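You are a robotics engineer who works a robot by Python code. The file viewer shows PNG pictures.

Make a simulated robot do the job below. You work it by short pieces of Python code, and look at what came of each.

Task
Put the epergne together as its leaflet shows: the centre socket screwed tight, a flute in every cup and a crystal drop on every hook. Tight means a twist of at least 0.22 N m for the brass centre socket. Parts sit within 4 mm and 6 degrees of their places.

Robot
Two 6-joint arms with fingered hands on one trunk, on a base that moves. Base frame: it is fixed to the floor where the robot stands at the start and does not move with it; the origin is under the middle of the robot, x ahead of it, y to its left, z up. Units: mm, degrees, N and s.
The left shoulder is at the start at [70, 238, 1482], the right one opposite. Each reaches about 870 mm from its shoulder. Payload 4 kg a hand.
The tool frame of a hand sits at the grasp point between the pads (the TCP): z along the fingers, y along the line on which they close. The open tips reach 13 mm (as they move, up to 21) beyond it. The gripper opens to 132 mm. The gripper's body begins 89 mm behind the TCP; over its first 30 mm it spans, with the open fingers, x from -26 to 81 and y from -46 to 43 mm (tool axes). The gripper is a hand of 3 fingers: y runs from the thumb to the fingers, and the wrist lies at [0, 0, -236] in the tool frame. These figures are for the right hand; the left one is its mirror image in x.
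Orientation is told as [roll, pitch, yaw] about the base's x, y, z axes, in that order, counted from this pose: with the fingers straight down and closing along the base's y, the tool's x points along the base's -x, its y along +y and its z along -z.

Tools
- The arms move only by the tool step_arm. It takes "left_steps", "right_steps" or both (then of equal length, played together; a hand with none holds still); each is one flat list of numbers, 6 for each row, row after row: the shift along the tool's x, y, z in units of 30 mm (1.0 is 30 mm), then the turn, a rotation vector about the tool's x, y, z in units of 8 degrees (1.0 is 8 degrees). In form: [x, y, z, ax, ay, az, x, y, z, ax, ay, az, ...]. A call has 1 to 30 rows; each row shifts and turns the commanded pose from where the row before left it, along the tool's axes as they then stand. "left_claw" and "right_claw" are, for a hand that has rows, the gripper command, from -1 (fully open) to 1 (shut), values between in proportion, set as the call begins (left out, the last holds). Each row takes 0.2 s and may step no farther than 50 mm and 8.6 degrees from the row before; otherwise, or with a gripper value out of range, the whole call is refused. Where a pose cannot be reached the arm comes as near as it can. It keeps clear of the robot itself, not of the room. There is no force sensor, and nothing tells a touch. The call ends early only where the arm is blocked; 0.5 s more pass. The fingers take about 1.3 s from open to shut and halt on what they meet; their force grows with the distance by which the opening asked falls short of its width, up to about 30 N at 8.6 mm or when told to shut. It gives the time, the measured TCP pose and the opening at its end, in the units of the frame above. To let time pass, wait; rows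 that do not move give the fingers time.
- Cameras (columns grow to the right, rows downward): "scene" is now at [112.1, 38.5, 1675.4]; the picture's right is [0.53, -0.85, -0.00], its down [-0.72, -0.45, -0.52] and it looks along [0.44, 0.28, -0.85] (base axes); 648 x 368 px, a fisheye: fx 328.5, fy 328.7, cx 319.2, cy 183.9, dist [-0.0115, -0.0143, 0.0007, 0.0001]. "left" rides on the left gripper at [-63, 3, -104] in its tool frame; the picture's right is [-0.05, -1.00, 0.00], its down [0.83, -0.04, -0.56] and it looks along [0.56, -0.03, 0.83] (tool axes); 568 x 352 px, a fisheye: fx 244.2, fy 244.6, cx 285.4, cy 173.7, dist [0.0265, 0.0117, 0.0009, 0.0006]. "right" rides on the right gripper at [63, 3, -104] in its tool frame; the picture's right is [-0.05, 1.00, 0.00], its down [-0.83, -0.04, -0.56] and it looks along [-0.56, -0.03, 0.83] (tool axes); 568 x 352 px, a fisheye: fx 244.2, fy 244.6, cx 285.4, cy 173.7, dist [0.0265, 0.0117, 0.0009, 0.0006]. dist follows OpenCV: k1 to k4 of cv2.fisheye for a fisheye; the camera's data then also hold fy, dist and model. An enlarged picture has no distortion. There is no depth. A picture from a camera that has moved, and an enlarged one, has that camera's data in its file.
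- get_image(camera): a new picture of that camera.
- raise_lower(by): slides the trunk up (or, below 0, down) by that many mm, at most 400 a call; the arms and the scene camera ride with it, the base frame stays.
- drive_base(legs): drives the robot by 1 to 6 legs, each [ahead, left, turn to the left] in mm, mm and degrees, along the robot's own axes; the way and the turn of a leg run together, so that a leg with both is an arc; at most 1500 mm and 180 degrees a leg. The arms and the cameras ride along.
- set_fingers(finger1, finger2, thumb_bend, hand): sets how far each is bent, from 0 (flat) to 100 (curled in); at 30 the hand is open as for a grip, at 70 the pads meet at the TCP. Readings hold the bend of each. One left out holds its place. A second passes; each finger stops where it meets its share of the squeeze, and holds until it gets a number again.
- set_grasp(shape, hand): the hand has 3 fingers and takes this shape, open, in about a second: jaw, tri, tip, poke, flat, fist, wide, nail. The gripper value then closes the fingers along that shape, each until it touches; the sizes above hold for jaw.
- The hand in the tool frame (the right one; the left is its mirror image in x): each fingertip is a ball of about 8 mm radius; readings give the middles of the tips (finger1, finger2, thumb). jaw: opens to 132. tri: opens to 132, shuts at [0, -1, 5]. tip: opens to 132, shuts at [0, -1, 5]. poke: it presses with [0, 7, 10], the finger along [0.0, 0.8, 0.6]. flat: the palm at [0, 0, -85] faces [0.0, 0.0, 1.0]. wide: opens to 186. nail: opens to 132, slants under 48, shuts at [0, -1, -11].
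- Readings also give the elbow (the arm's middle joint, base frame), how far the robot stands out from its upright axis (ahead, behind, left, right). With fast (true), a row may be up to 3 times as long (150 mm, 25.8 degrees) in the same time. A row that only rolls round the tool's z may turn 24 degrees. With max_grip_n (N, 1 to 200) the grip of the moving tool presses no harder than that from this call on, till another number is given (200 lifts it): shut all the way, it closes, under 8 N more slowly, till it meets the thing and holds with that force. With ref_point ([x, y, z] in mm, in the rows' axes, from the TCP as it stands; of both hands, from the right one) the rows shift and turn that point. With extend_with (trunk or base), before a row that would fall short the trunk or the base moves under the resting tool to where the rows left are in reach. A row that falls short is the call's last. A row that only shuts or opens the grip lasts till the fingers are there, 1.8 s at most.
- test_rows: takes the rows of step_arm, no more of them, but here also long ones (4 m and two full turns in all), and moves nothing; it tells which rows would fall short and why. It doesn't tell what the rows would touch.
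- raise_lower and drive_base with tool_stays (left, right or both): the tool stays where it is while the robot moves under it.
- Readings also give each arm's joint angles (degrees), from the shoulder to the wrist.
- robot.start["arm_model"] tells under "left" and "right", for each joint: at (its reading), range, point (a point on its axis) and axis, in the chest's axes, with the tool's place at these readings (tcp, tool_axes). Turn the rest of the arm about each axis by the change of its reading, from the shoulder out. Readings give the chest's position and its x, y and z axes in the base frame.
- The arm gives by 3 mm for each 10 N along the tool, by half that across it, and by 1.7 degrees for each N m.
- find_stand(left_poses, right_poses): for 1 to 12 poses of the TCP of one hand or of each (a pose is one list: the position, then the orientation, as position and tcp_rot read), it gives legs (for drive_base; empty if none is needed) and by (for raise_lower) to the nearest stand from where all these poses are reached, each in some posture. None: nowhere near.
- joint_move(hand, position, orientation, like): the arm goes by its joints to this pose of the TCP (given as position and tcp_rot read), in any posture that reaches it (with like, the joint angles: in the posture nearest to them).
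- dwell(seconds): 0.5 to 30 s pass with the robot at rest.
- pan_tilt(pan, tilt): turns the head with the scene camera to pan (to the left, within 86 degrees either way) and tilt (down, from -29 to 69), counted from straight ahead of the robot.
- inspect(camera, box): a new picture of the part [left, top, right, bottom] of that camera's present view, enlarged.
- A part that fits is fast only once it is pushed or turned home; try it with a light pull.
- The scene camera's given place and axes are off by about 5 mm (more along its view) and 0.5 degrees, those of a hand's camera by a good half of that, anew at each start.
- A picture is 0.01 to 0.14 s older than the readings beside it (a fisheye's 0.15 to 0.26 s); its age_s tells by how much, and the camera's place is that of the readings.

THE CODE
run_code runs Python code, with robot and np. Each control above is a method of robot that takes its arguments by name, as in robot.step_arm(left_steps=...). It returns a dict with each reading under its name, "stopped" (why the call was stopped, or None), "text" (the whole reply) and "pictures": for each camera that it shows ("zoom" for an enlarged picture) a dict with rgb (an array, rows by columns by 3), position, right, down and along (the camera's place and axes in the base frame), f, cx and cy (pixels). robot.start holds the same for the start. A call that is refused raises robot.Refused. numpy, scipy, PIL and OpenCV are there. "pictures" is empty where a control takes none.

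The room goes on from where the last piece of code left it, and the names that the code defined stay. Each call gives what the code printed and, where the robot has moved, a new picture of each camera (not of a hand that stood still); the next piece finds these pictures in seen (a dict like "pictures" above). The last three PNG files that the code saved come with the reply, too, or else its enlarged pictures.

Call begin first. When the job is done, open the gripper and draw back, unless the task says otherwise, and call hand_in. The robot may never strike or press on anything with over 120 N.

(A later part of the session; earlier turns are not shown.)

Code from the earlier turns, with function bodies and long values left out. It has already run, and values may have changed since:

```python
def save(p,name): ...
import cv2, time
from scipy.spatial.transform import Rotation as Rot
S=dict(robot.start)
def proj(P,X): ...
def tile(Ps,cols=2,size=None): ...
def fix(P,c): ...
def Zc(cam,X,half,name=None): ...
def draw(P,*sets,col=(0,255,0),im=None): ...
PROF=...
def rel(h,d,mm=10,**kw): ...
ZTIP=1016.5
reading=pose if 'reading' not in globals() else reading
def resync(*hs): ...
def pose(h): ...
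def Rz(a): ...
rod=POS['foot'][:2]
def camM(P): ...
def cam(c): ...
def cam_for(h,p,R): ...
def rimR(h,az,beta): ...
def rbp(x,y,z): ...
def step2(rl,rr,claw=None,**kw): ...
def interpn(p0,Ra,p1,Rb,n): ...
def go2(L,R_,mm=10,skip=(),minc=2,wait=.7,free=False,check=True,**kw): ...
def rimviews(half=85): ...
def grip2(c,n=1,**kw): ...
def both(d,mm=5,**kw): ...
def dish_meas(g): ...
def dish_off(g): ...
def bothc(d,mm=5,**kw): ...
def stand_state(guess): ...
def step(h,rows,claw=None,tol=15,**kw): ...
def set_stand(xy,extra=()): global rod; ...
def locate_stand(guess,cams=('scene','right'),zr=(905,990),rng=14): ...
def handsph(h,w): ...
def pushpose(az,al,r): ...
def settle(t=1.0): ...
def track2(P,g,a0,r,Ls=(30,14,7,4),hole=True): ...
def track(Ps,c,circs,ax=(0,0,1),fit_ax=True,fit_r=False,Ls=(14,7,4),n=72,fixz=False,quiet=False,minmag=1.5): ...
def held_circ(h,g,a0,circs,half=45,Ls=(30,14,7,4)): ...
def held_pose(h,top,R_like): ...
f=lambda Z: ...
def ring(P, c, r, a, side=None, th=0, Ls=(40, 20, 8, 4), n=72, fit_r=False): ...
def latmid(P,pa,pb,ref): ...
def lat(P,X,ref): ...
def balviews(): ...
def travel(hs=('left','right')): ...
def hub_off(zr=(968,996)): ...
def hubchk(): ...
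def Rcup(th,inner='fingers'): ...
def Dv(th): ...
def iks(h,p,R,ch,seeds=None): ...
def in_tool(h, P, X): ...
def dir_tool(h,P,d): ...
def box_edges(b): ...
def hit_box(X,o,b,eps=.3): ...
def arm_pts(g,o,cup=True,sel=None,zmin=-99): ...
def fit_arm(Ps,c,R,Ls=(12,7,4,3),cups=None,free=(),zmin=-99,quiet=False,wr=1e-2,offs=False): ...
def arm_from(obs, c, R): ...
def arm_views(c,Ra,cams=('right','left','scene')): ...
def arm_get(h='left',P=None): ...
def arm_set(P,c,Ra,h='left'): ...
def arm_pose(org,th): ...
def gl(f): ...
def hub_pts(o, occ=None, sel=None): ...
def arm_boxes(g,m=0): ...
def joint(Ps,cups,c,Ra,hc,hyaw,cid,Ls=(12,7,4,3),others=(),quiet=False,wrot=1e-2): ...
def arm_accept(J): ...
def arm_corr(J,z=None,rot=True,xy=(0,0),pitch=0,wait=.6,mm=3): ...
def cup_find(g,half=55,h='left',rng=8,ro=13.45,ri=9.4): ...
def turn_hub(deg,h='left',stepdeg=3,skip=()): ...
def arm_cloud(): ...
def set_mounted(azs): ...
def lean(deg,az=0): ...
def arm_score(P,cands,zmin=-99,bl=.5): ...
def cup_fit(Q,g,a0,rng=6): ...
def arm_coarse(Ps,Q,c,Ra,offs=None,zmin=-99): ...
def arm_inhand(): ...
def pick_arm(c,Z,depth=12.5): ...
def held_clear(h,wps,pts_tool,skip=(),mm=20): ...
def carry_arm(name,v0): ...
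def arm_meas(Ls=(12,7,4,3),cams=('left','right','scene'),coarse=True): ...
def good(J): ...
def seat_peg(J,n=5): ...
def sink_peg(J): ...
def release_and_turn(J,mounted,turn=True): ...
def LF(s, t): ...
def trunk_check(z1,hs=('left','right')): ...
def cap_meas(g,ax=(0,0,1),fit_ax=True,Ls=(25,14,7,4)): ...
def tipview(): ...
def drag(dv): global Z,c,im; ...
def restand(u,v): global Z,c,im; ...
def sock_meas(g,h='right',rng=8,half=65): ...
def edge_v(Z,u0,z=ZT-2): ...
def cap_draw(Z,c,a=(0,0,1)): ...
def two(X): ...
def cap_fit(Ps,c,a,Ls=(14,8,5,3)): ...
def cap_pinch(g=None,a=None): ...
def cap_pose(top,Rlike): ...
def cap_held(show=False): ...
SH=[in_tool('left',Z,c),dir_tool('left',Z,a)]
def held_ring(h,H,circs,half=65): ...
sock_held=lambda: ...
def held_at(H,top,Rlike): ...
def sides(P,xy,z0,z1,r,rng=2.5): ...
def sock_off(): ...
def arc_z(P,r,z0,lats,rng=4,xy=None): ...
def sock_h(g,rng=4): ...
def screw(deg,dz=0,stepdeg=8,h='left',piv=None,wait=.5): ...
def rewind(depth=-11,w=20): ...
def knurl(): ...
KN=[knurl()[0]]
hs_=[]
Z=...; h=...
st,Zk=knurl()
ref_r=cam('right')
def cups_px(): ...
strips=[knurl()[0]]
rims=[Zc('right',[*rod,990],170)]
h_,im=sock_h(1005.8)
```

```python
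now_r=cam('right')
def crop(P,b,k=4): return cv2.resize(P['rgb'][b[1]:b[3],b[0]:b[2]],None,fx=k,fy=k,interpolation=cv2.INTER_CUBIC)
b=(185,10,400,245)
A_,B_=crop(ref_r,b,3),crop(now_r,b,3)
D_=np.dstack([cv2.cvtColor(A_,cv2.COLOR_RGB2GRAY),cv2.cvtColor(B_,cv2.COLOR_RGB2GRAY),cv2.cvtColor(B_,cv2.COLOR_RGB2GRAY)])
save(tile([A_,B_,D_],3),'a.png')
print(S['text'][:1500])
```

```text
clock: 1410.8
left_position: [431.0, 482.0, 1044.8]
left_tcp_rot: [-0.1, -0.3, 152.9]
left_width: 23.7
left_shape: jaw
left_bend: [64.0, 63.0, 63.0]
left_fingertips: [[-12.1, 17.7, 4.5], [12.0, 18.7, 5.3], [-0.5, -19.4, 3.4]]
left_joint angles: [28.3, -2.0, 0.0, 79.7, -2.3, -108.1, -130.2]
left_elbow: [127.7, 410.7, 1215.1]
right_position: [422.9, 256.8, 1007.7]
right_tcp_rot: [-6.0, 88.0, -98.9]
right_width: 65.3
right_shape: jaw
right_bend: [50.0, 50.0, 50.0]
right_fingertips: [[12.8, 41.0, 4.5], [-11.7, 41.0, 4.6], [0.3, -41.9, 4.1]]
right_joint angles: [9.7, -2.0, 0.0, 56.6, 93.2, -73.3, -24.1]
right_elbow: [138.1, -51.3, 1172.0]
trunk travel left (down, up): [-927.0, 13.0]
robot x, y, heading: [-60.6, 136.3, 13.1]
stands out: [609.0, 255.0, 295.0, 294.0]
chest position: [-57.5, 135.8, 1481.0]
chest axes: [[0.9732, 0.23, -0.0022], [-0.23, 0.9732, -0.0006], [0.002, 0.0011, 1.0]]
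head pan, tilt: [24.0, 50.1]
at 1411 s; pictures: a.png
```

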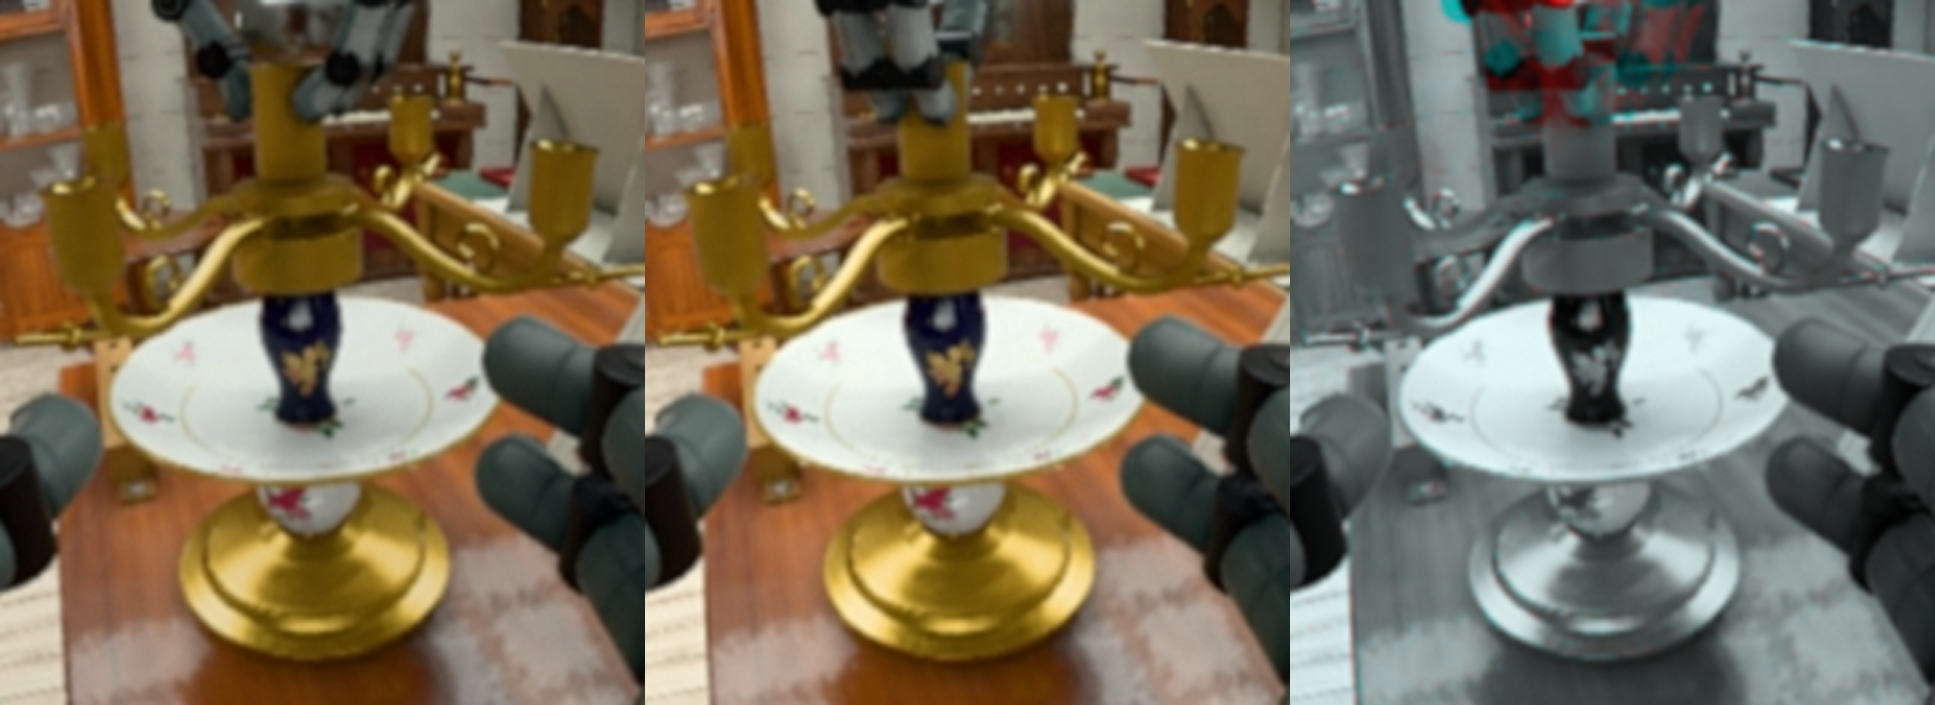

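```python
def stack():
    Zr=Zc('right',[*rod,995],35)
    zh,Xh=arc_z(Zr,25.5,961,np.linspace(-10,10,11),5); zc,Xc=arc_z(Zr,27,993.5,np.linspace(-8,8,9),3); zb,Xb=arc_z(Zr,14.6,1005.8+zc-993.5,np.linspace(-10,10,21),2)
    print('hub bottom',round(zh,2),'cap-hub',round(zc-zh,2),'sock-cap',round(zb-zc,2)); return draw(Zr,Xh,Xc,Xb)
i0=stack(); screw(37.5); s1=knurl()[0]; i1=stack()
save(tile([i0,i1],2),'b.png'); save(np.vstack([cv2.resize(s,None,fx=2,fy=2) for s in (strips[-1],s1)]),'a.png'); print(PROF['hub'],PROF['cap'])
```

```text
hub bottom 958.6 cap-hub 35.45 sock-cap 12.35
j6 -167.5 allow [0.0, -340.0]
hub bottom 958.5 cap-hub 35.6 sock-cap 12.3
[(0, 0), (30, 0), (30, 22), (10.5, 22), (10.5, 32), (0, 32)] [(0, 0), (27, 0), (27, 8), (4.5, 11.2)]
at 1413 s; pictures: scene, left, b.png, a.png
```

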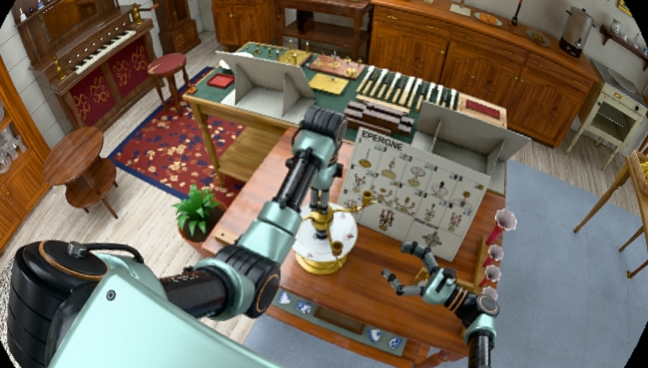

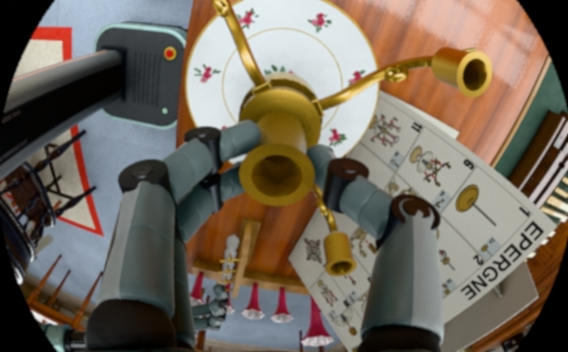

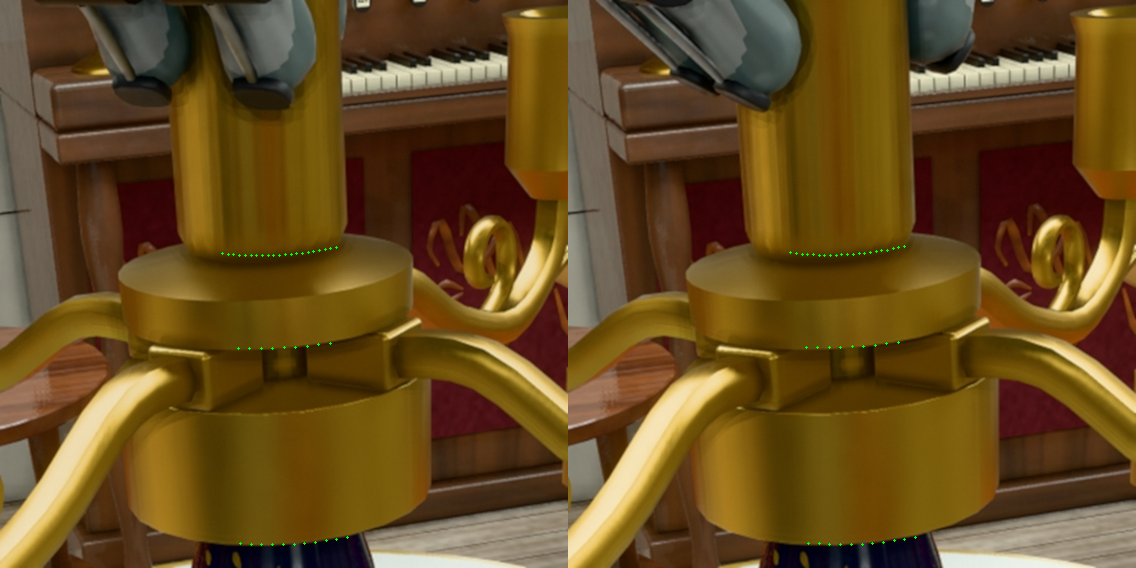

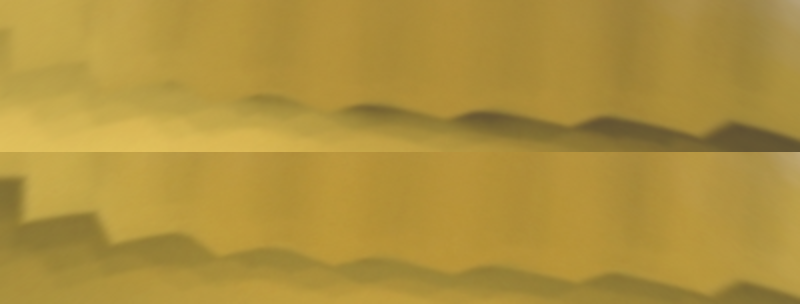

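```python
rewind(); resync('left')
def sc_steps(n,deg=37.5,dz=0):
    strips=[knurl()[0]]; r0=cam('right')
    for k in range(n):
        screw(deg,dz=dz); strips.append(knurl()[0])
    r1=cam('right'); A_,B_=crop(r0,(185,10,400,245),3),crop(r1,(185,10,400,245),3)
    D_=np.dstack([cv2.cvtColor(A_,cv2.COLOR_RGB2GRAY),cv2.cvtColor(B_,cv2.COLOR_RGB2GRAY),cv2.cvtColor(B_,cv2.COLOR_RGB2GRAY)])
    save(np.vstack([cv2.resize(s,None,fx=2,fy=2) for s in strips]),'a.png'); save(tile([D_,stack()],2),'b.png')
sc_steps(3)
```

```text
left width 42.2 bend [57.0, 57.0, 57.0] tips [[-12.1, 29.5, 4.8], [11.4, 28.8, 4.7], [0.2, -30.2, 4.4]]
left in hand [ -1.67   1.   -10.05] [-0.1 -0.2] w 42.2 t 1414.6
left in hand [ -1.14   1.08 -10.51] [-0.1  0.1] w 42.2 t 1418.8
left width 24.2 bend [64.0, 63.0, 63.0] tips [[-11.5, 17.5, 3.8], [11.8, 19.3, 5.0], [-0.7, -18.5, 3.3]]
left in hand [ -0.23   1.41 -10.91] [0.1 0.1] w 24.2 t 1422.7
j6 122.6 allow [290.0, -50.0]
j6 85.3 allow [250.0, -80.0]
j6 47.9 allow [220.0, -120.0]
hub bottom 958.2 cap-hub 35.4 sock-cap 12.55
at 1428 s; pictures: scene, left, a.png, b.png
```

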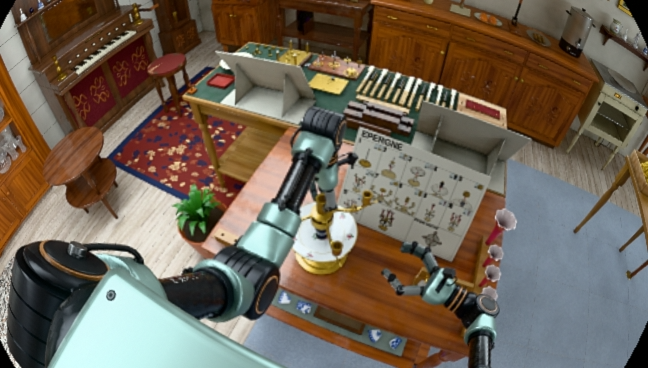

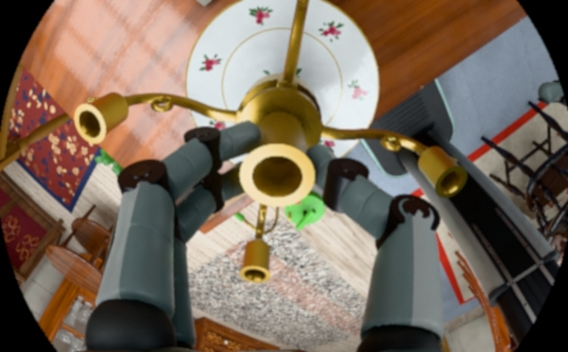

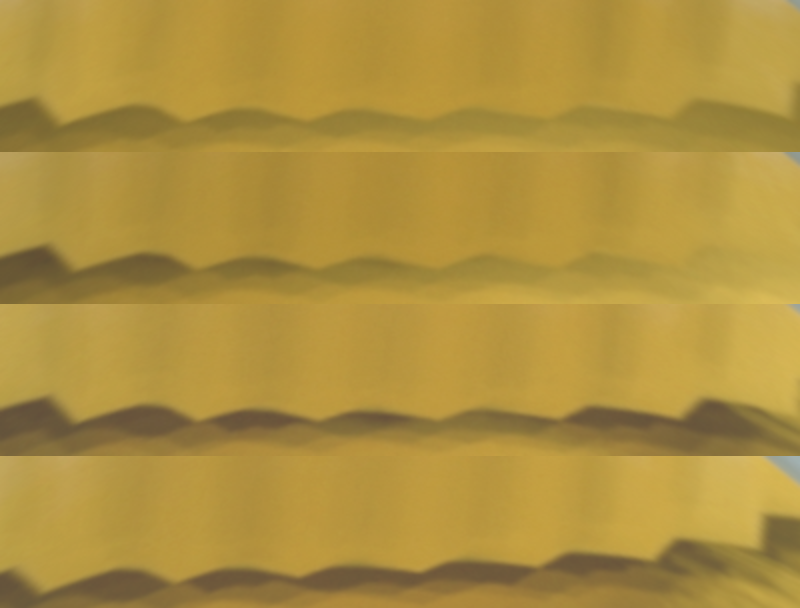

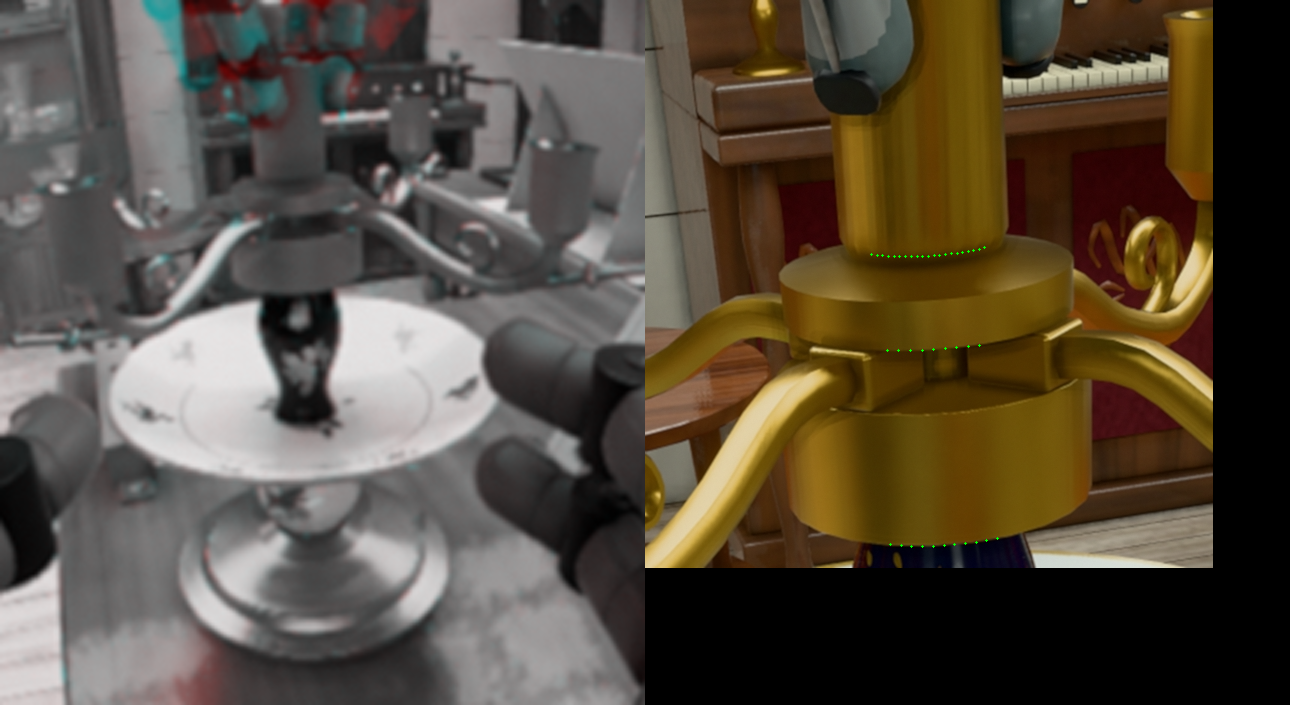

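```python
P0r=cam('right')
def boxzoom(c,X,half,P=None):
    P=P or cam(c); uv=proj(P,X); d=np.linalg.norm(np.array(X)-P['position']); hp=half*P['f']/d
    return [int(round(uv[0]-hp)),int(round(uv[1]-hp)),int(round(uv[0]+hp)),int(round(uv[1]+hp))]
bs=boxzoom('right',[*rod,1015],40,P0r); bf=boxzoom('right',[*rod,800],90,P0r); print(bs,bf)
def Zb(c,b): return fix(robot.inspect(camera=c,box=b)['pictures']['zoom'],c)
ss=[];ff=[];ks=[]
for k in range(5):
    if k: screw(3.75)
    ss.append(Zb('right',bs)); ff.append(Zb('right',bf)); ks.append(knurl()[1])
def enh(a):
    g=cv2.cvtColor(a,cv2.COLOR_RGB2GRAY).astype(float); g=g-cv2.GaussianBlur(g,(0,0),6); return np.dstack([np.clip(128+g*12,0,255).astype(np.uint8)]*3)
save(np.vstack([cv2.resize(enh(s['rgb'])[230:380,140:430],None,fx=3,fy=1.3) for s in ss]),'a.png')
save(tile([ff[0],ff[2],ff[4]],3),'b.png'); save(tile([ks[0],ks[2],ks[4]],3),'c.png')
```

```text
[253, 32, 312, 91] [238, 138, 341, 242]
j6 44.1 allow [210.0, -120.0]
j6 40.4 allow [210.0, -130.0]
j6 36.5 allow [200.0, -130.0]
j6 32.9 allow [200.0, -140.0]
at 1433 s; pictures: scene, left, a.png, b.png, c.png
```

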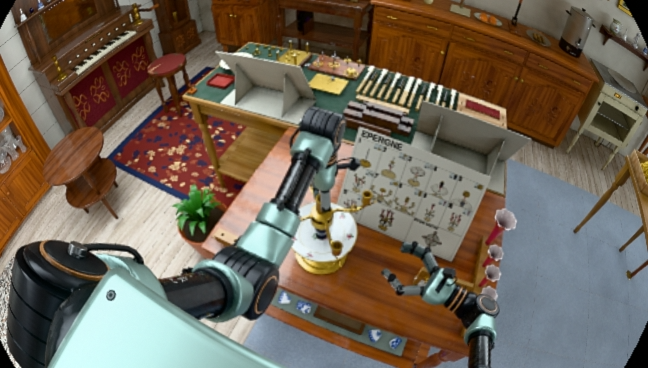

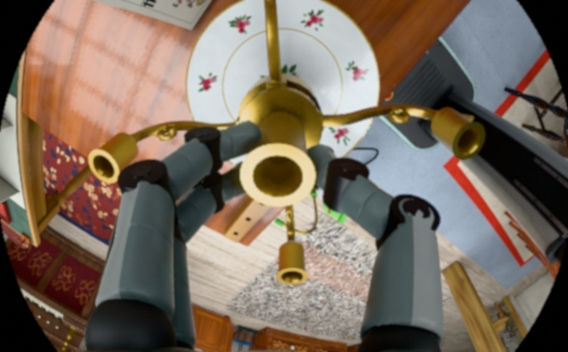

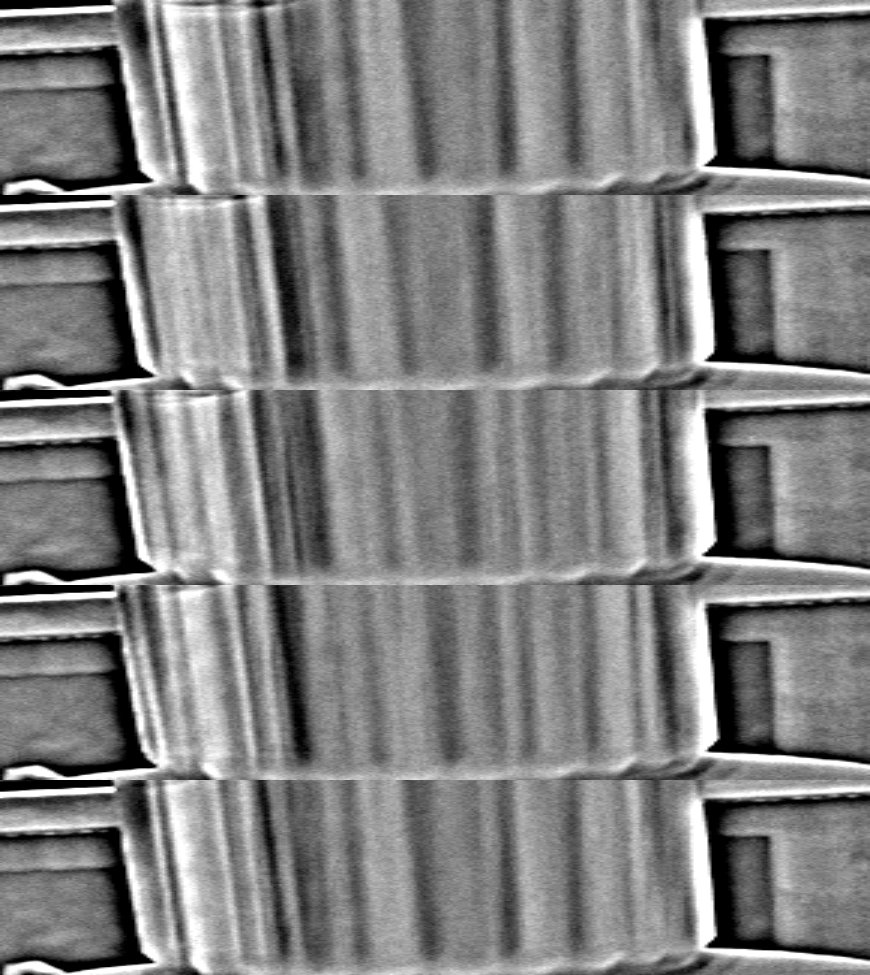

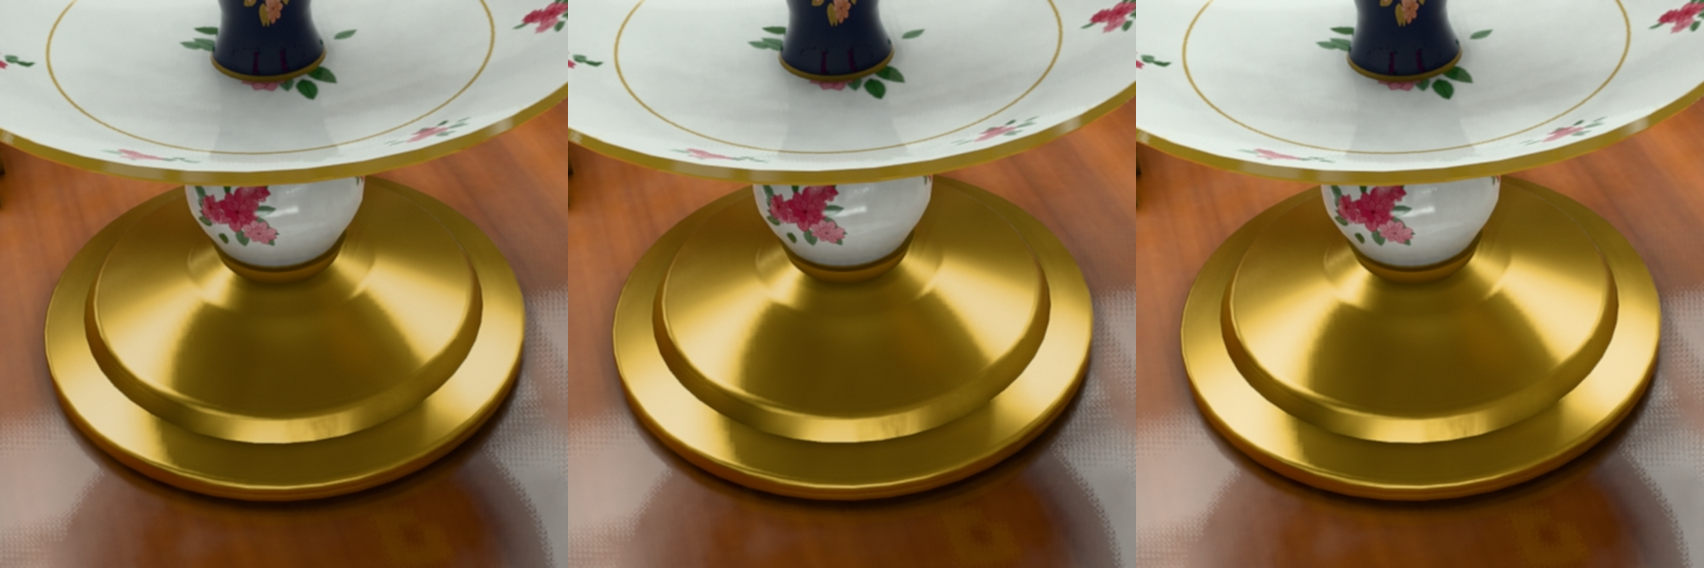

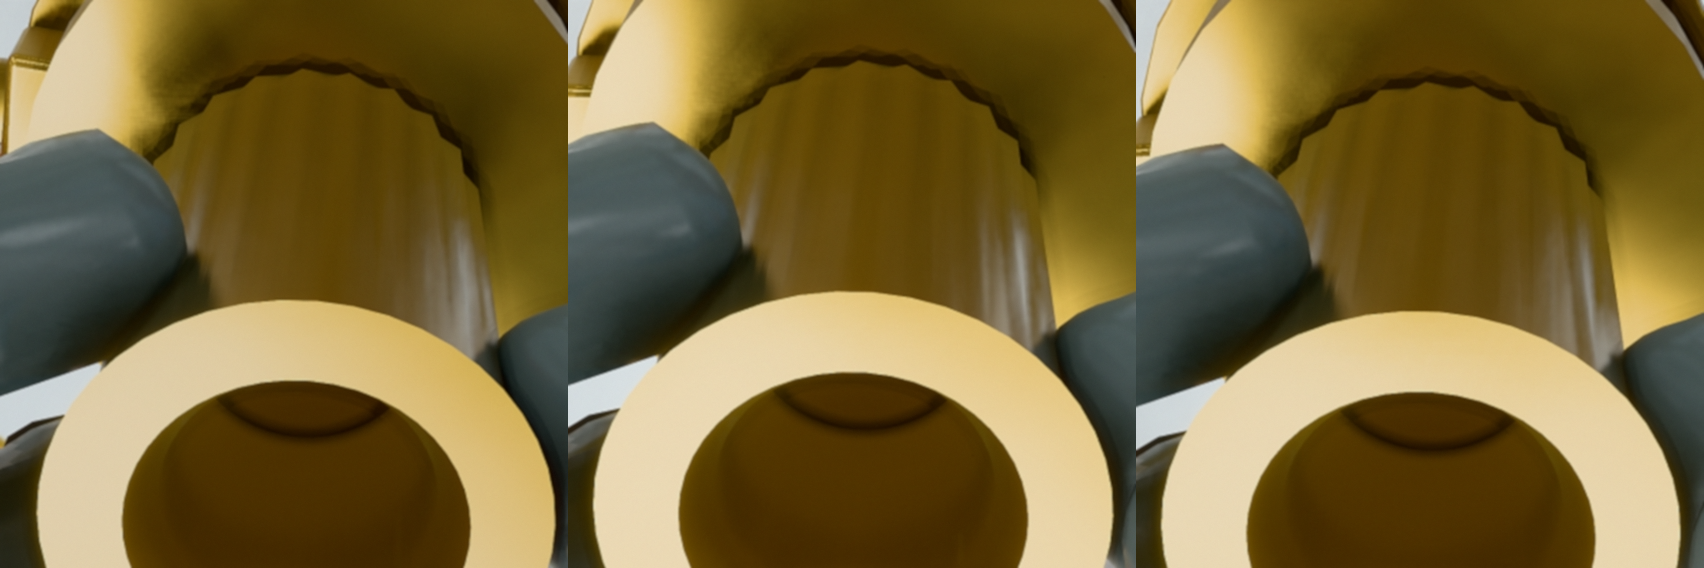

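```python
save(np.vstack([cv2.resize(enh(s['rgb'])[390:510,100:480],None,fx=3,fy=2) for s in ff]),'a.png')
g=[cv2.cvtColor(s['rgb'],cv2.COLOR_RGB2GRAY).astype(float) for s in ff]
save(tile([np.dstack([np.clip(128+(g[k]/g[k].mean()-g[0]/g[0].mean())*700,0,255).astype(np.uint8)]*3) for k in (1,2,3,4)],2),'b.png')
```

```text
at 1433 s; pictures: a.png, b.png
```

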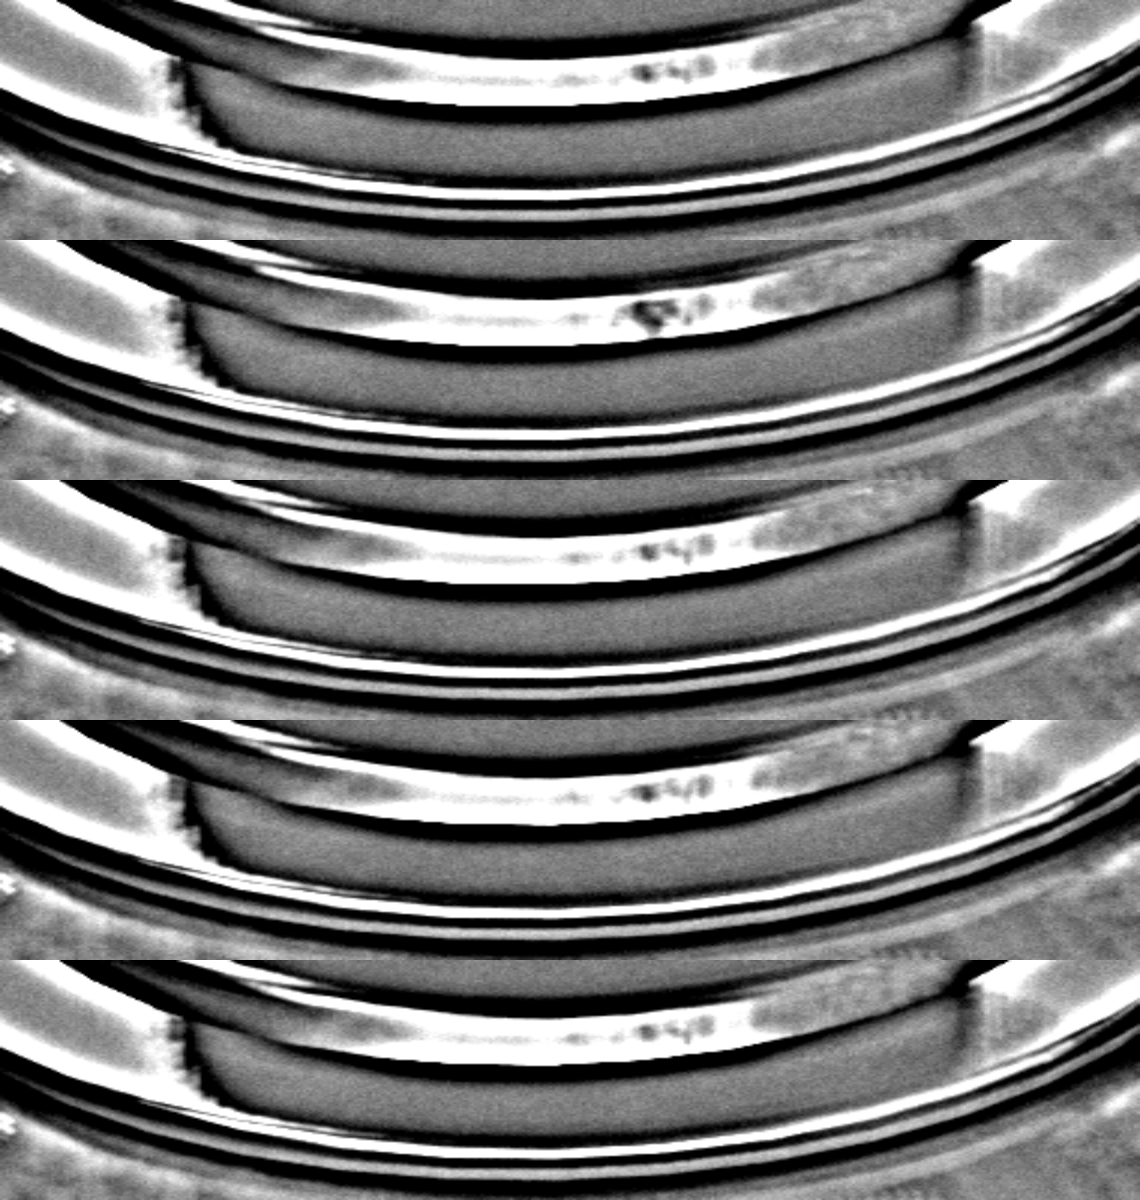

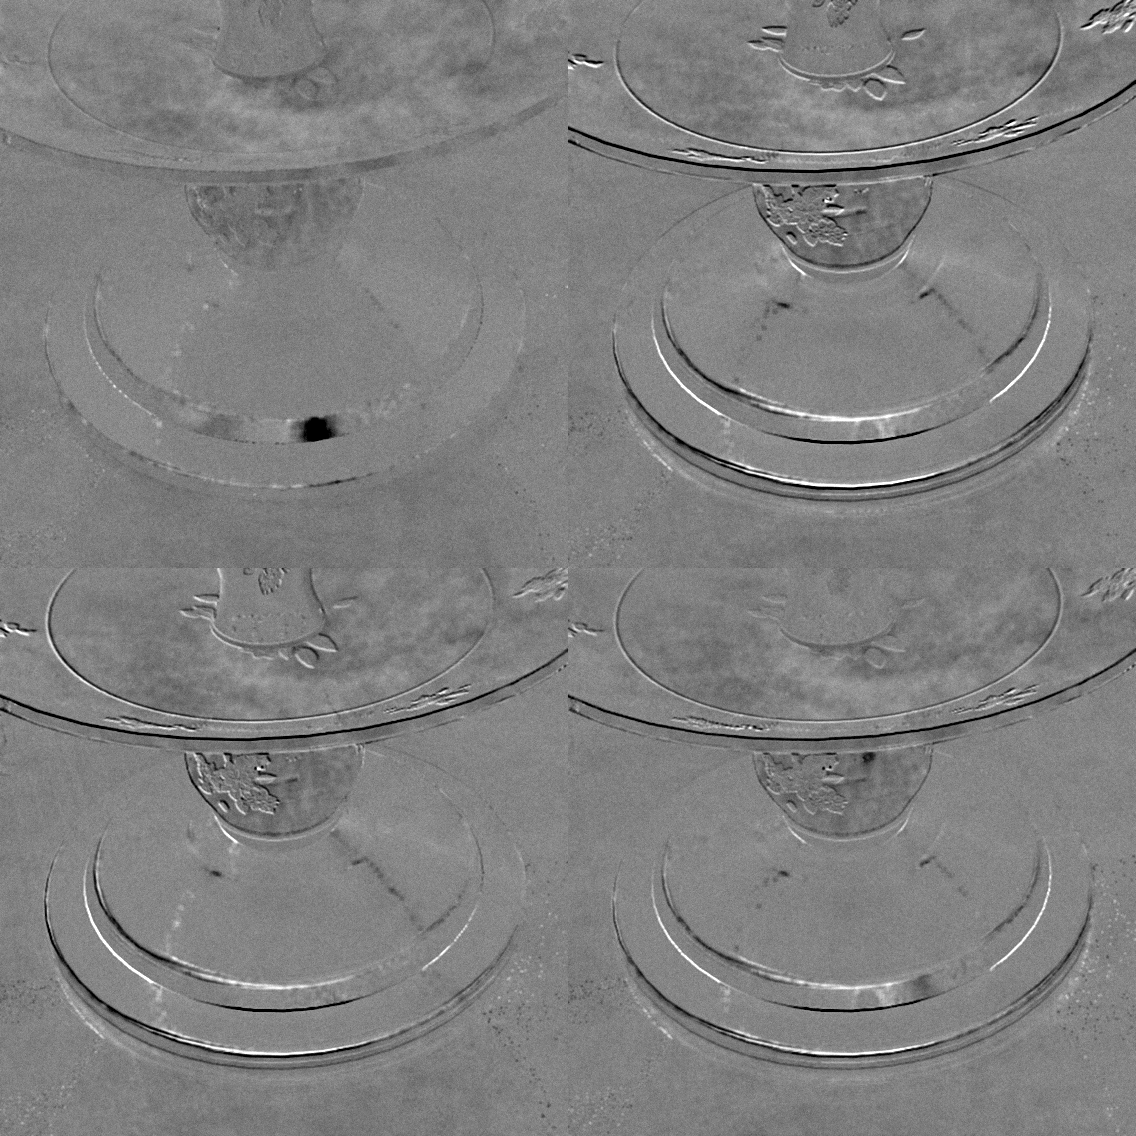

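```python
print('ZTIP',ZTIP)
bs2=boxzoom('right',[*rod,1005],36,P0r)
zz=[Zb('right',bs2)]; fz=[Zb('right',bf)]; print(reading('left')[0])
for k in range(2):
    rel('left',[0,0,1.5],mm=1); settle(.8); zz.append(Zb('right',bs2)); fz.append(Zb('right',bf)); print(reading('left')[0],S['left_width'])
save(tile(zz+fz,3),'a.png')
```

```text
ZTIP 1016.5
[ 430.8  479.8 1044.7]
[ 430.8  479.7 1045. ] 23.9
[ 431.6  479.  1046.5] 23.7
at 1436 s; pictures: scene, a.png
```

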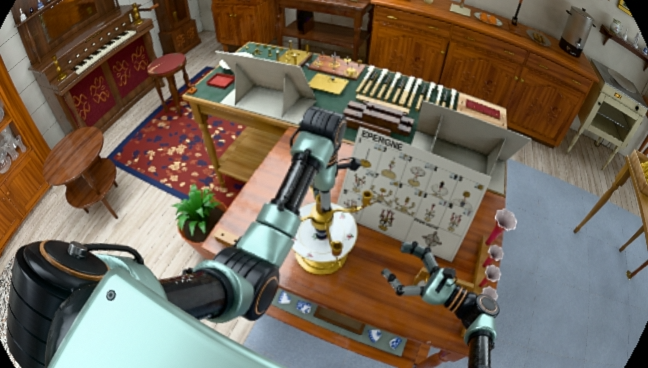

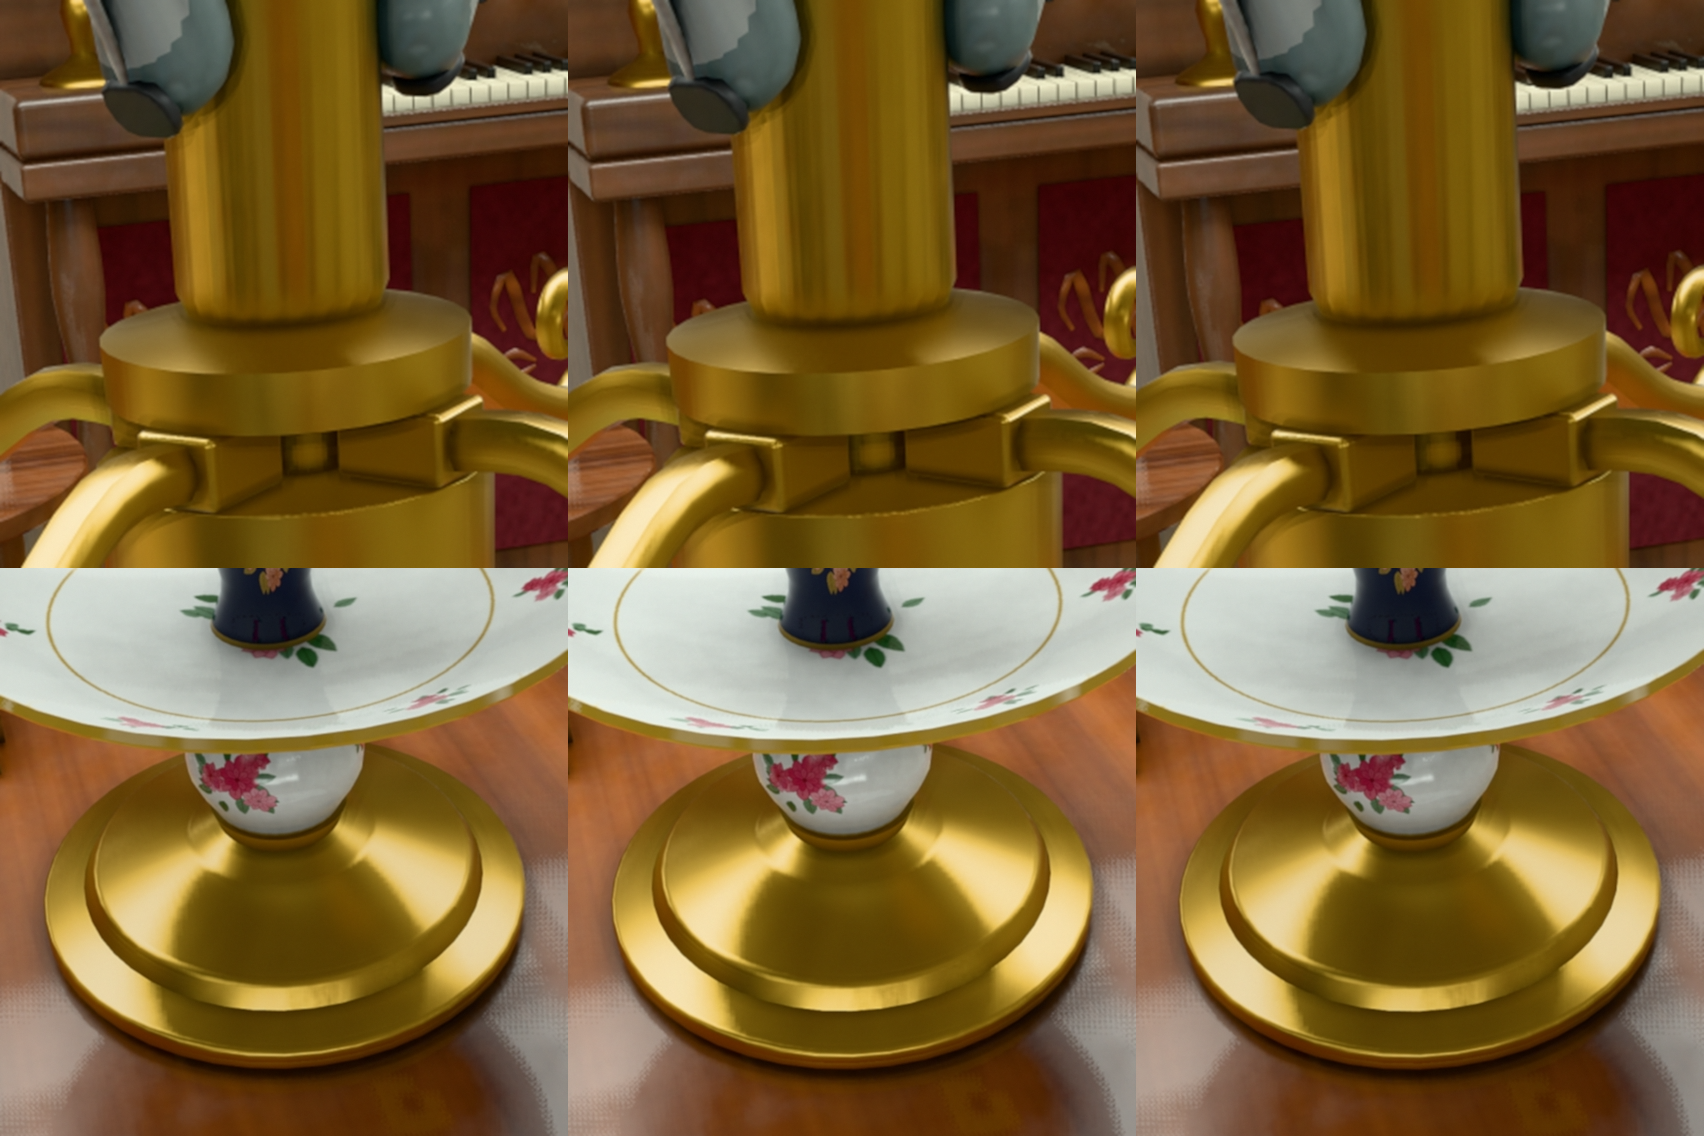

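```python
rel('left',[0,0,-2],mm=1); settle(.5)
zz=[Zb('right',bs2)]
for k in range(2):
    screw(90,dz=-.3); zz.append(Zb('right',bs2)); print(reading('left')[0]-pose('left')[0],S['left_width'])
save(tile([cv2.resize(z['rgb'][230:400,300:480],None,fx=3,fy=3,interpolation=cv2.INTER_CUBIC) for z in zz]+[cv2.resize(z['rgb'][230:400,90:270],None,fx=3,fy=3,interpolation=cv2.INTER_CUBIC) for z in zz],3),'a.png')
save(tile(zz,3),'b.png')
```

```text
j6 -57.0 allow [110.0, -230.0]
[ 0.58  0.49 -0.6 ] 22.8
j6 -147.0 allow [20.0, -320.0]
[ 0.99 -1.65  1.  ] 22.8
at 1444 s; pictures: scene, left, a.png, b.png
```

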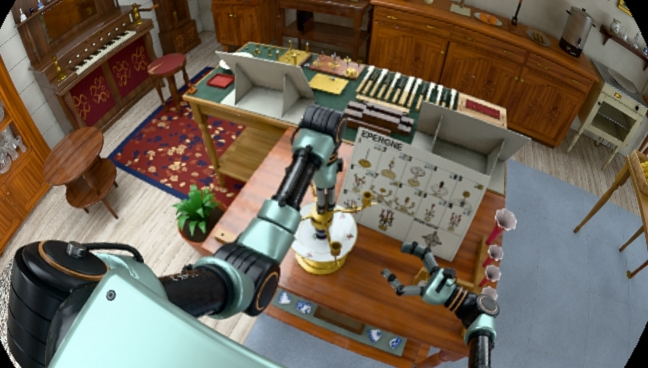

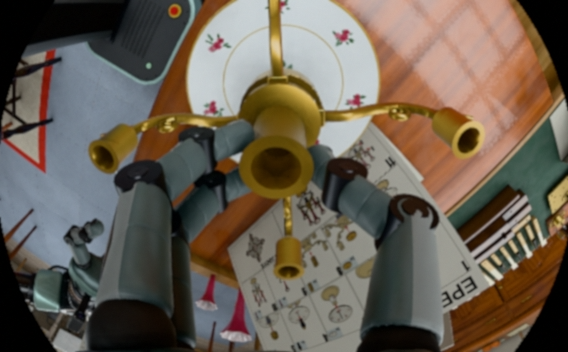

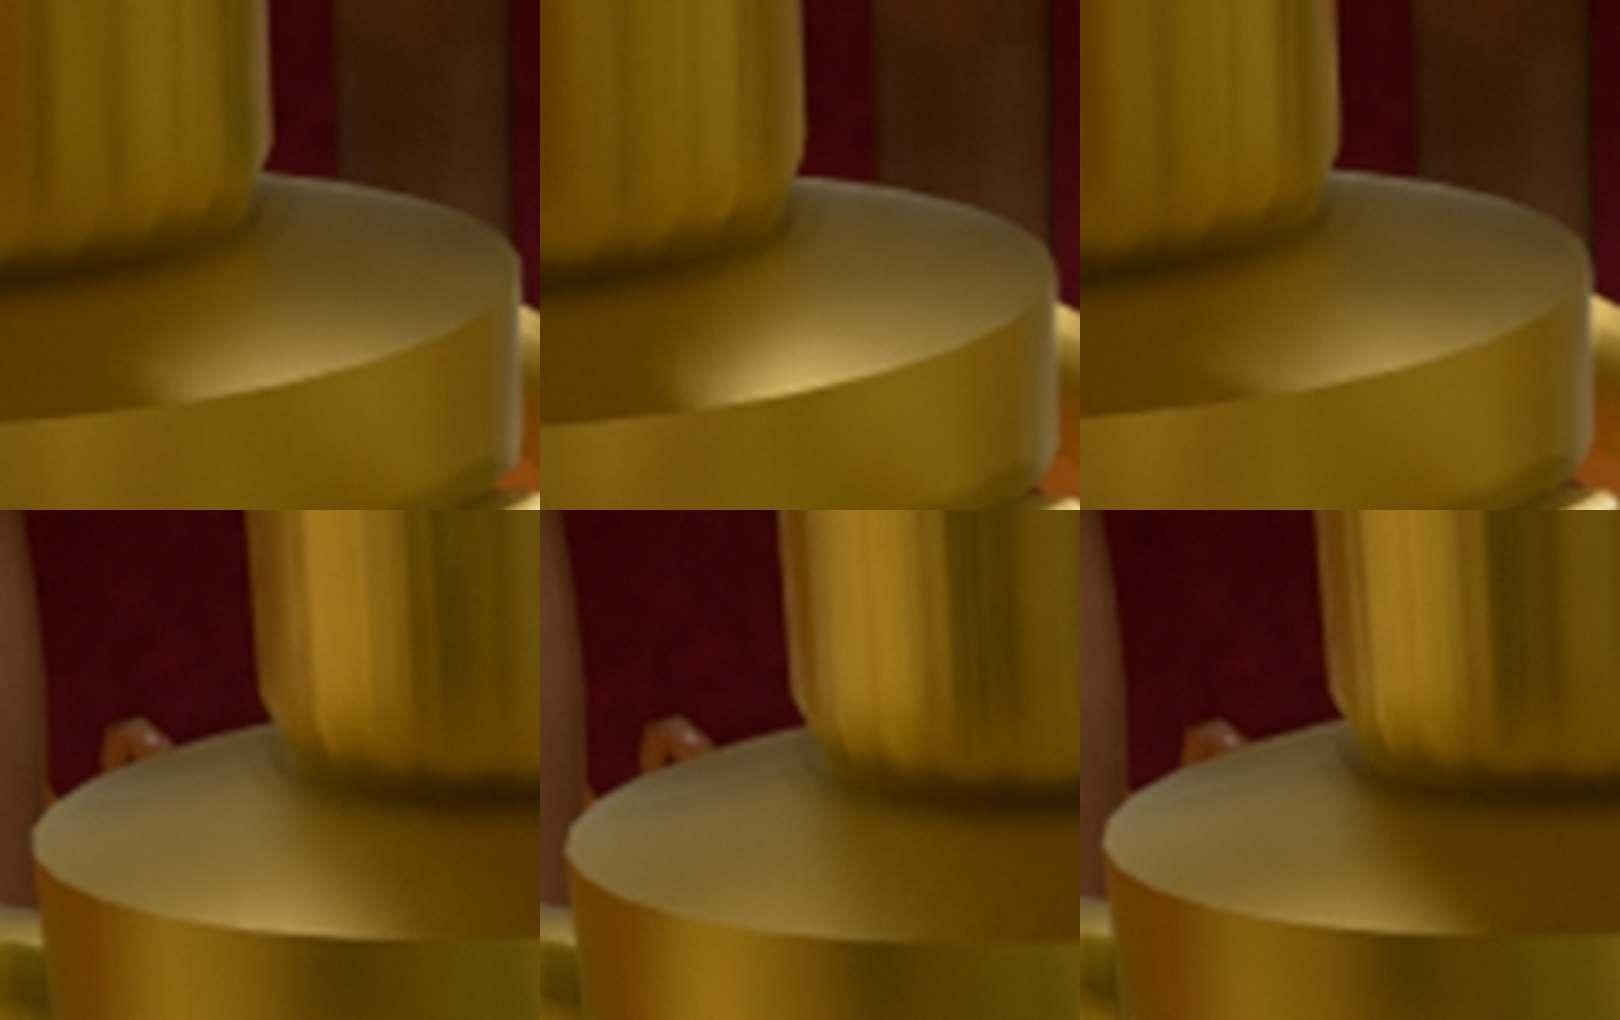

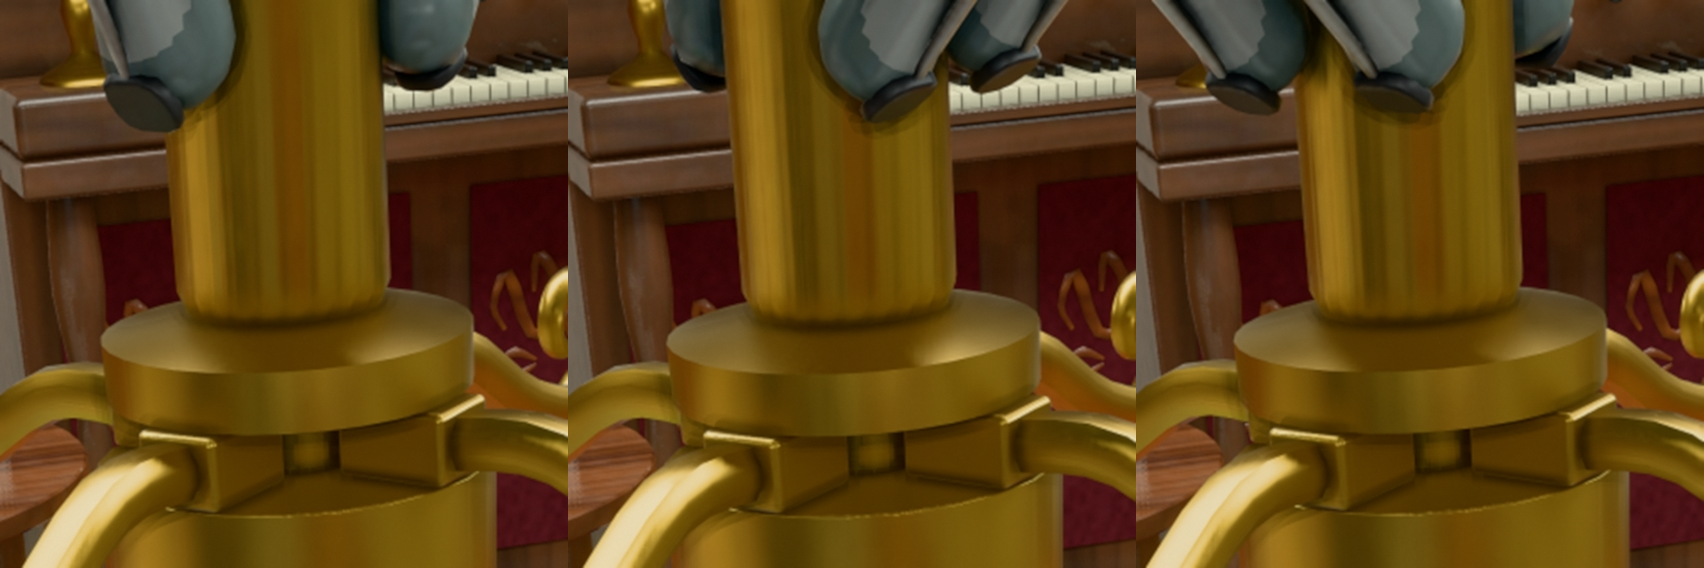

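```python
zz=[Zb('right',bs2)]; fz=[Zb('right',bf)]; print(reading('left')[0])
for k in range(2):
    rel('left',[0,0,2],mm=1); settle(.8); zz.append(Zb('right',bs2)); fz.append(Zb('right',bf)); print(reading('left')[0],S['left_width'])
save(tile(zz+fz,3),'a.png')
```

```text
[ 435.   480.7 1046.7]
[ 434.5  480.9 1047.2] 22.4
[ 433.9  480.8 1047.7] 22.6
at 1447 s; pictures: scene, a.png
```

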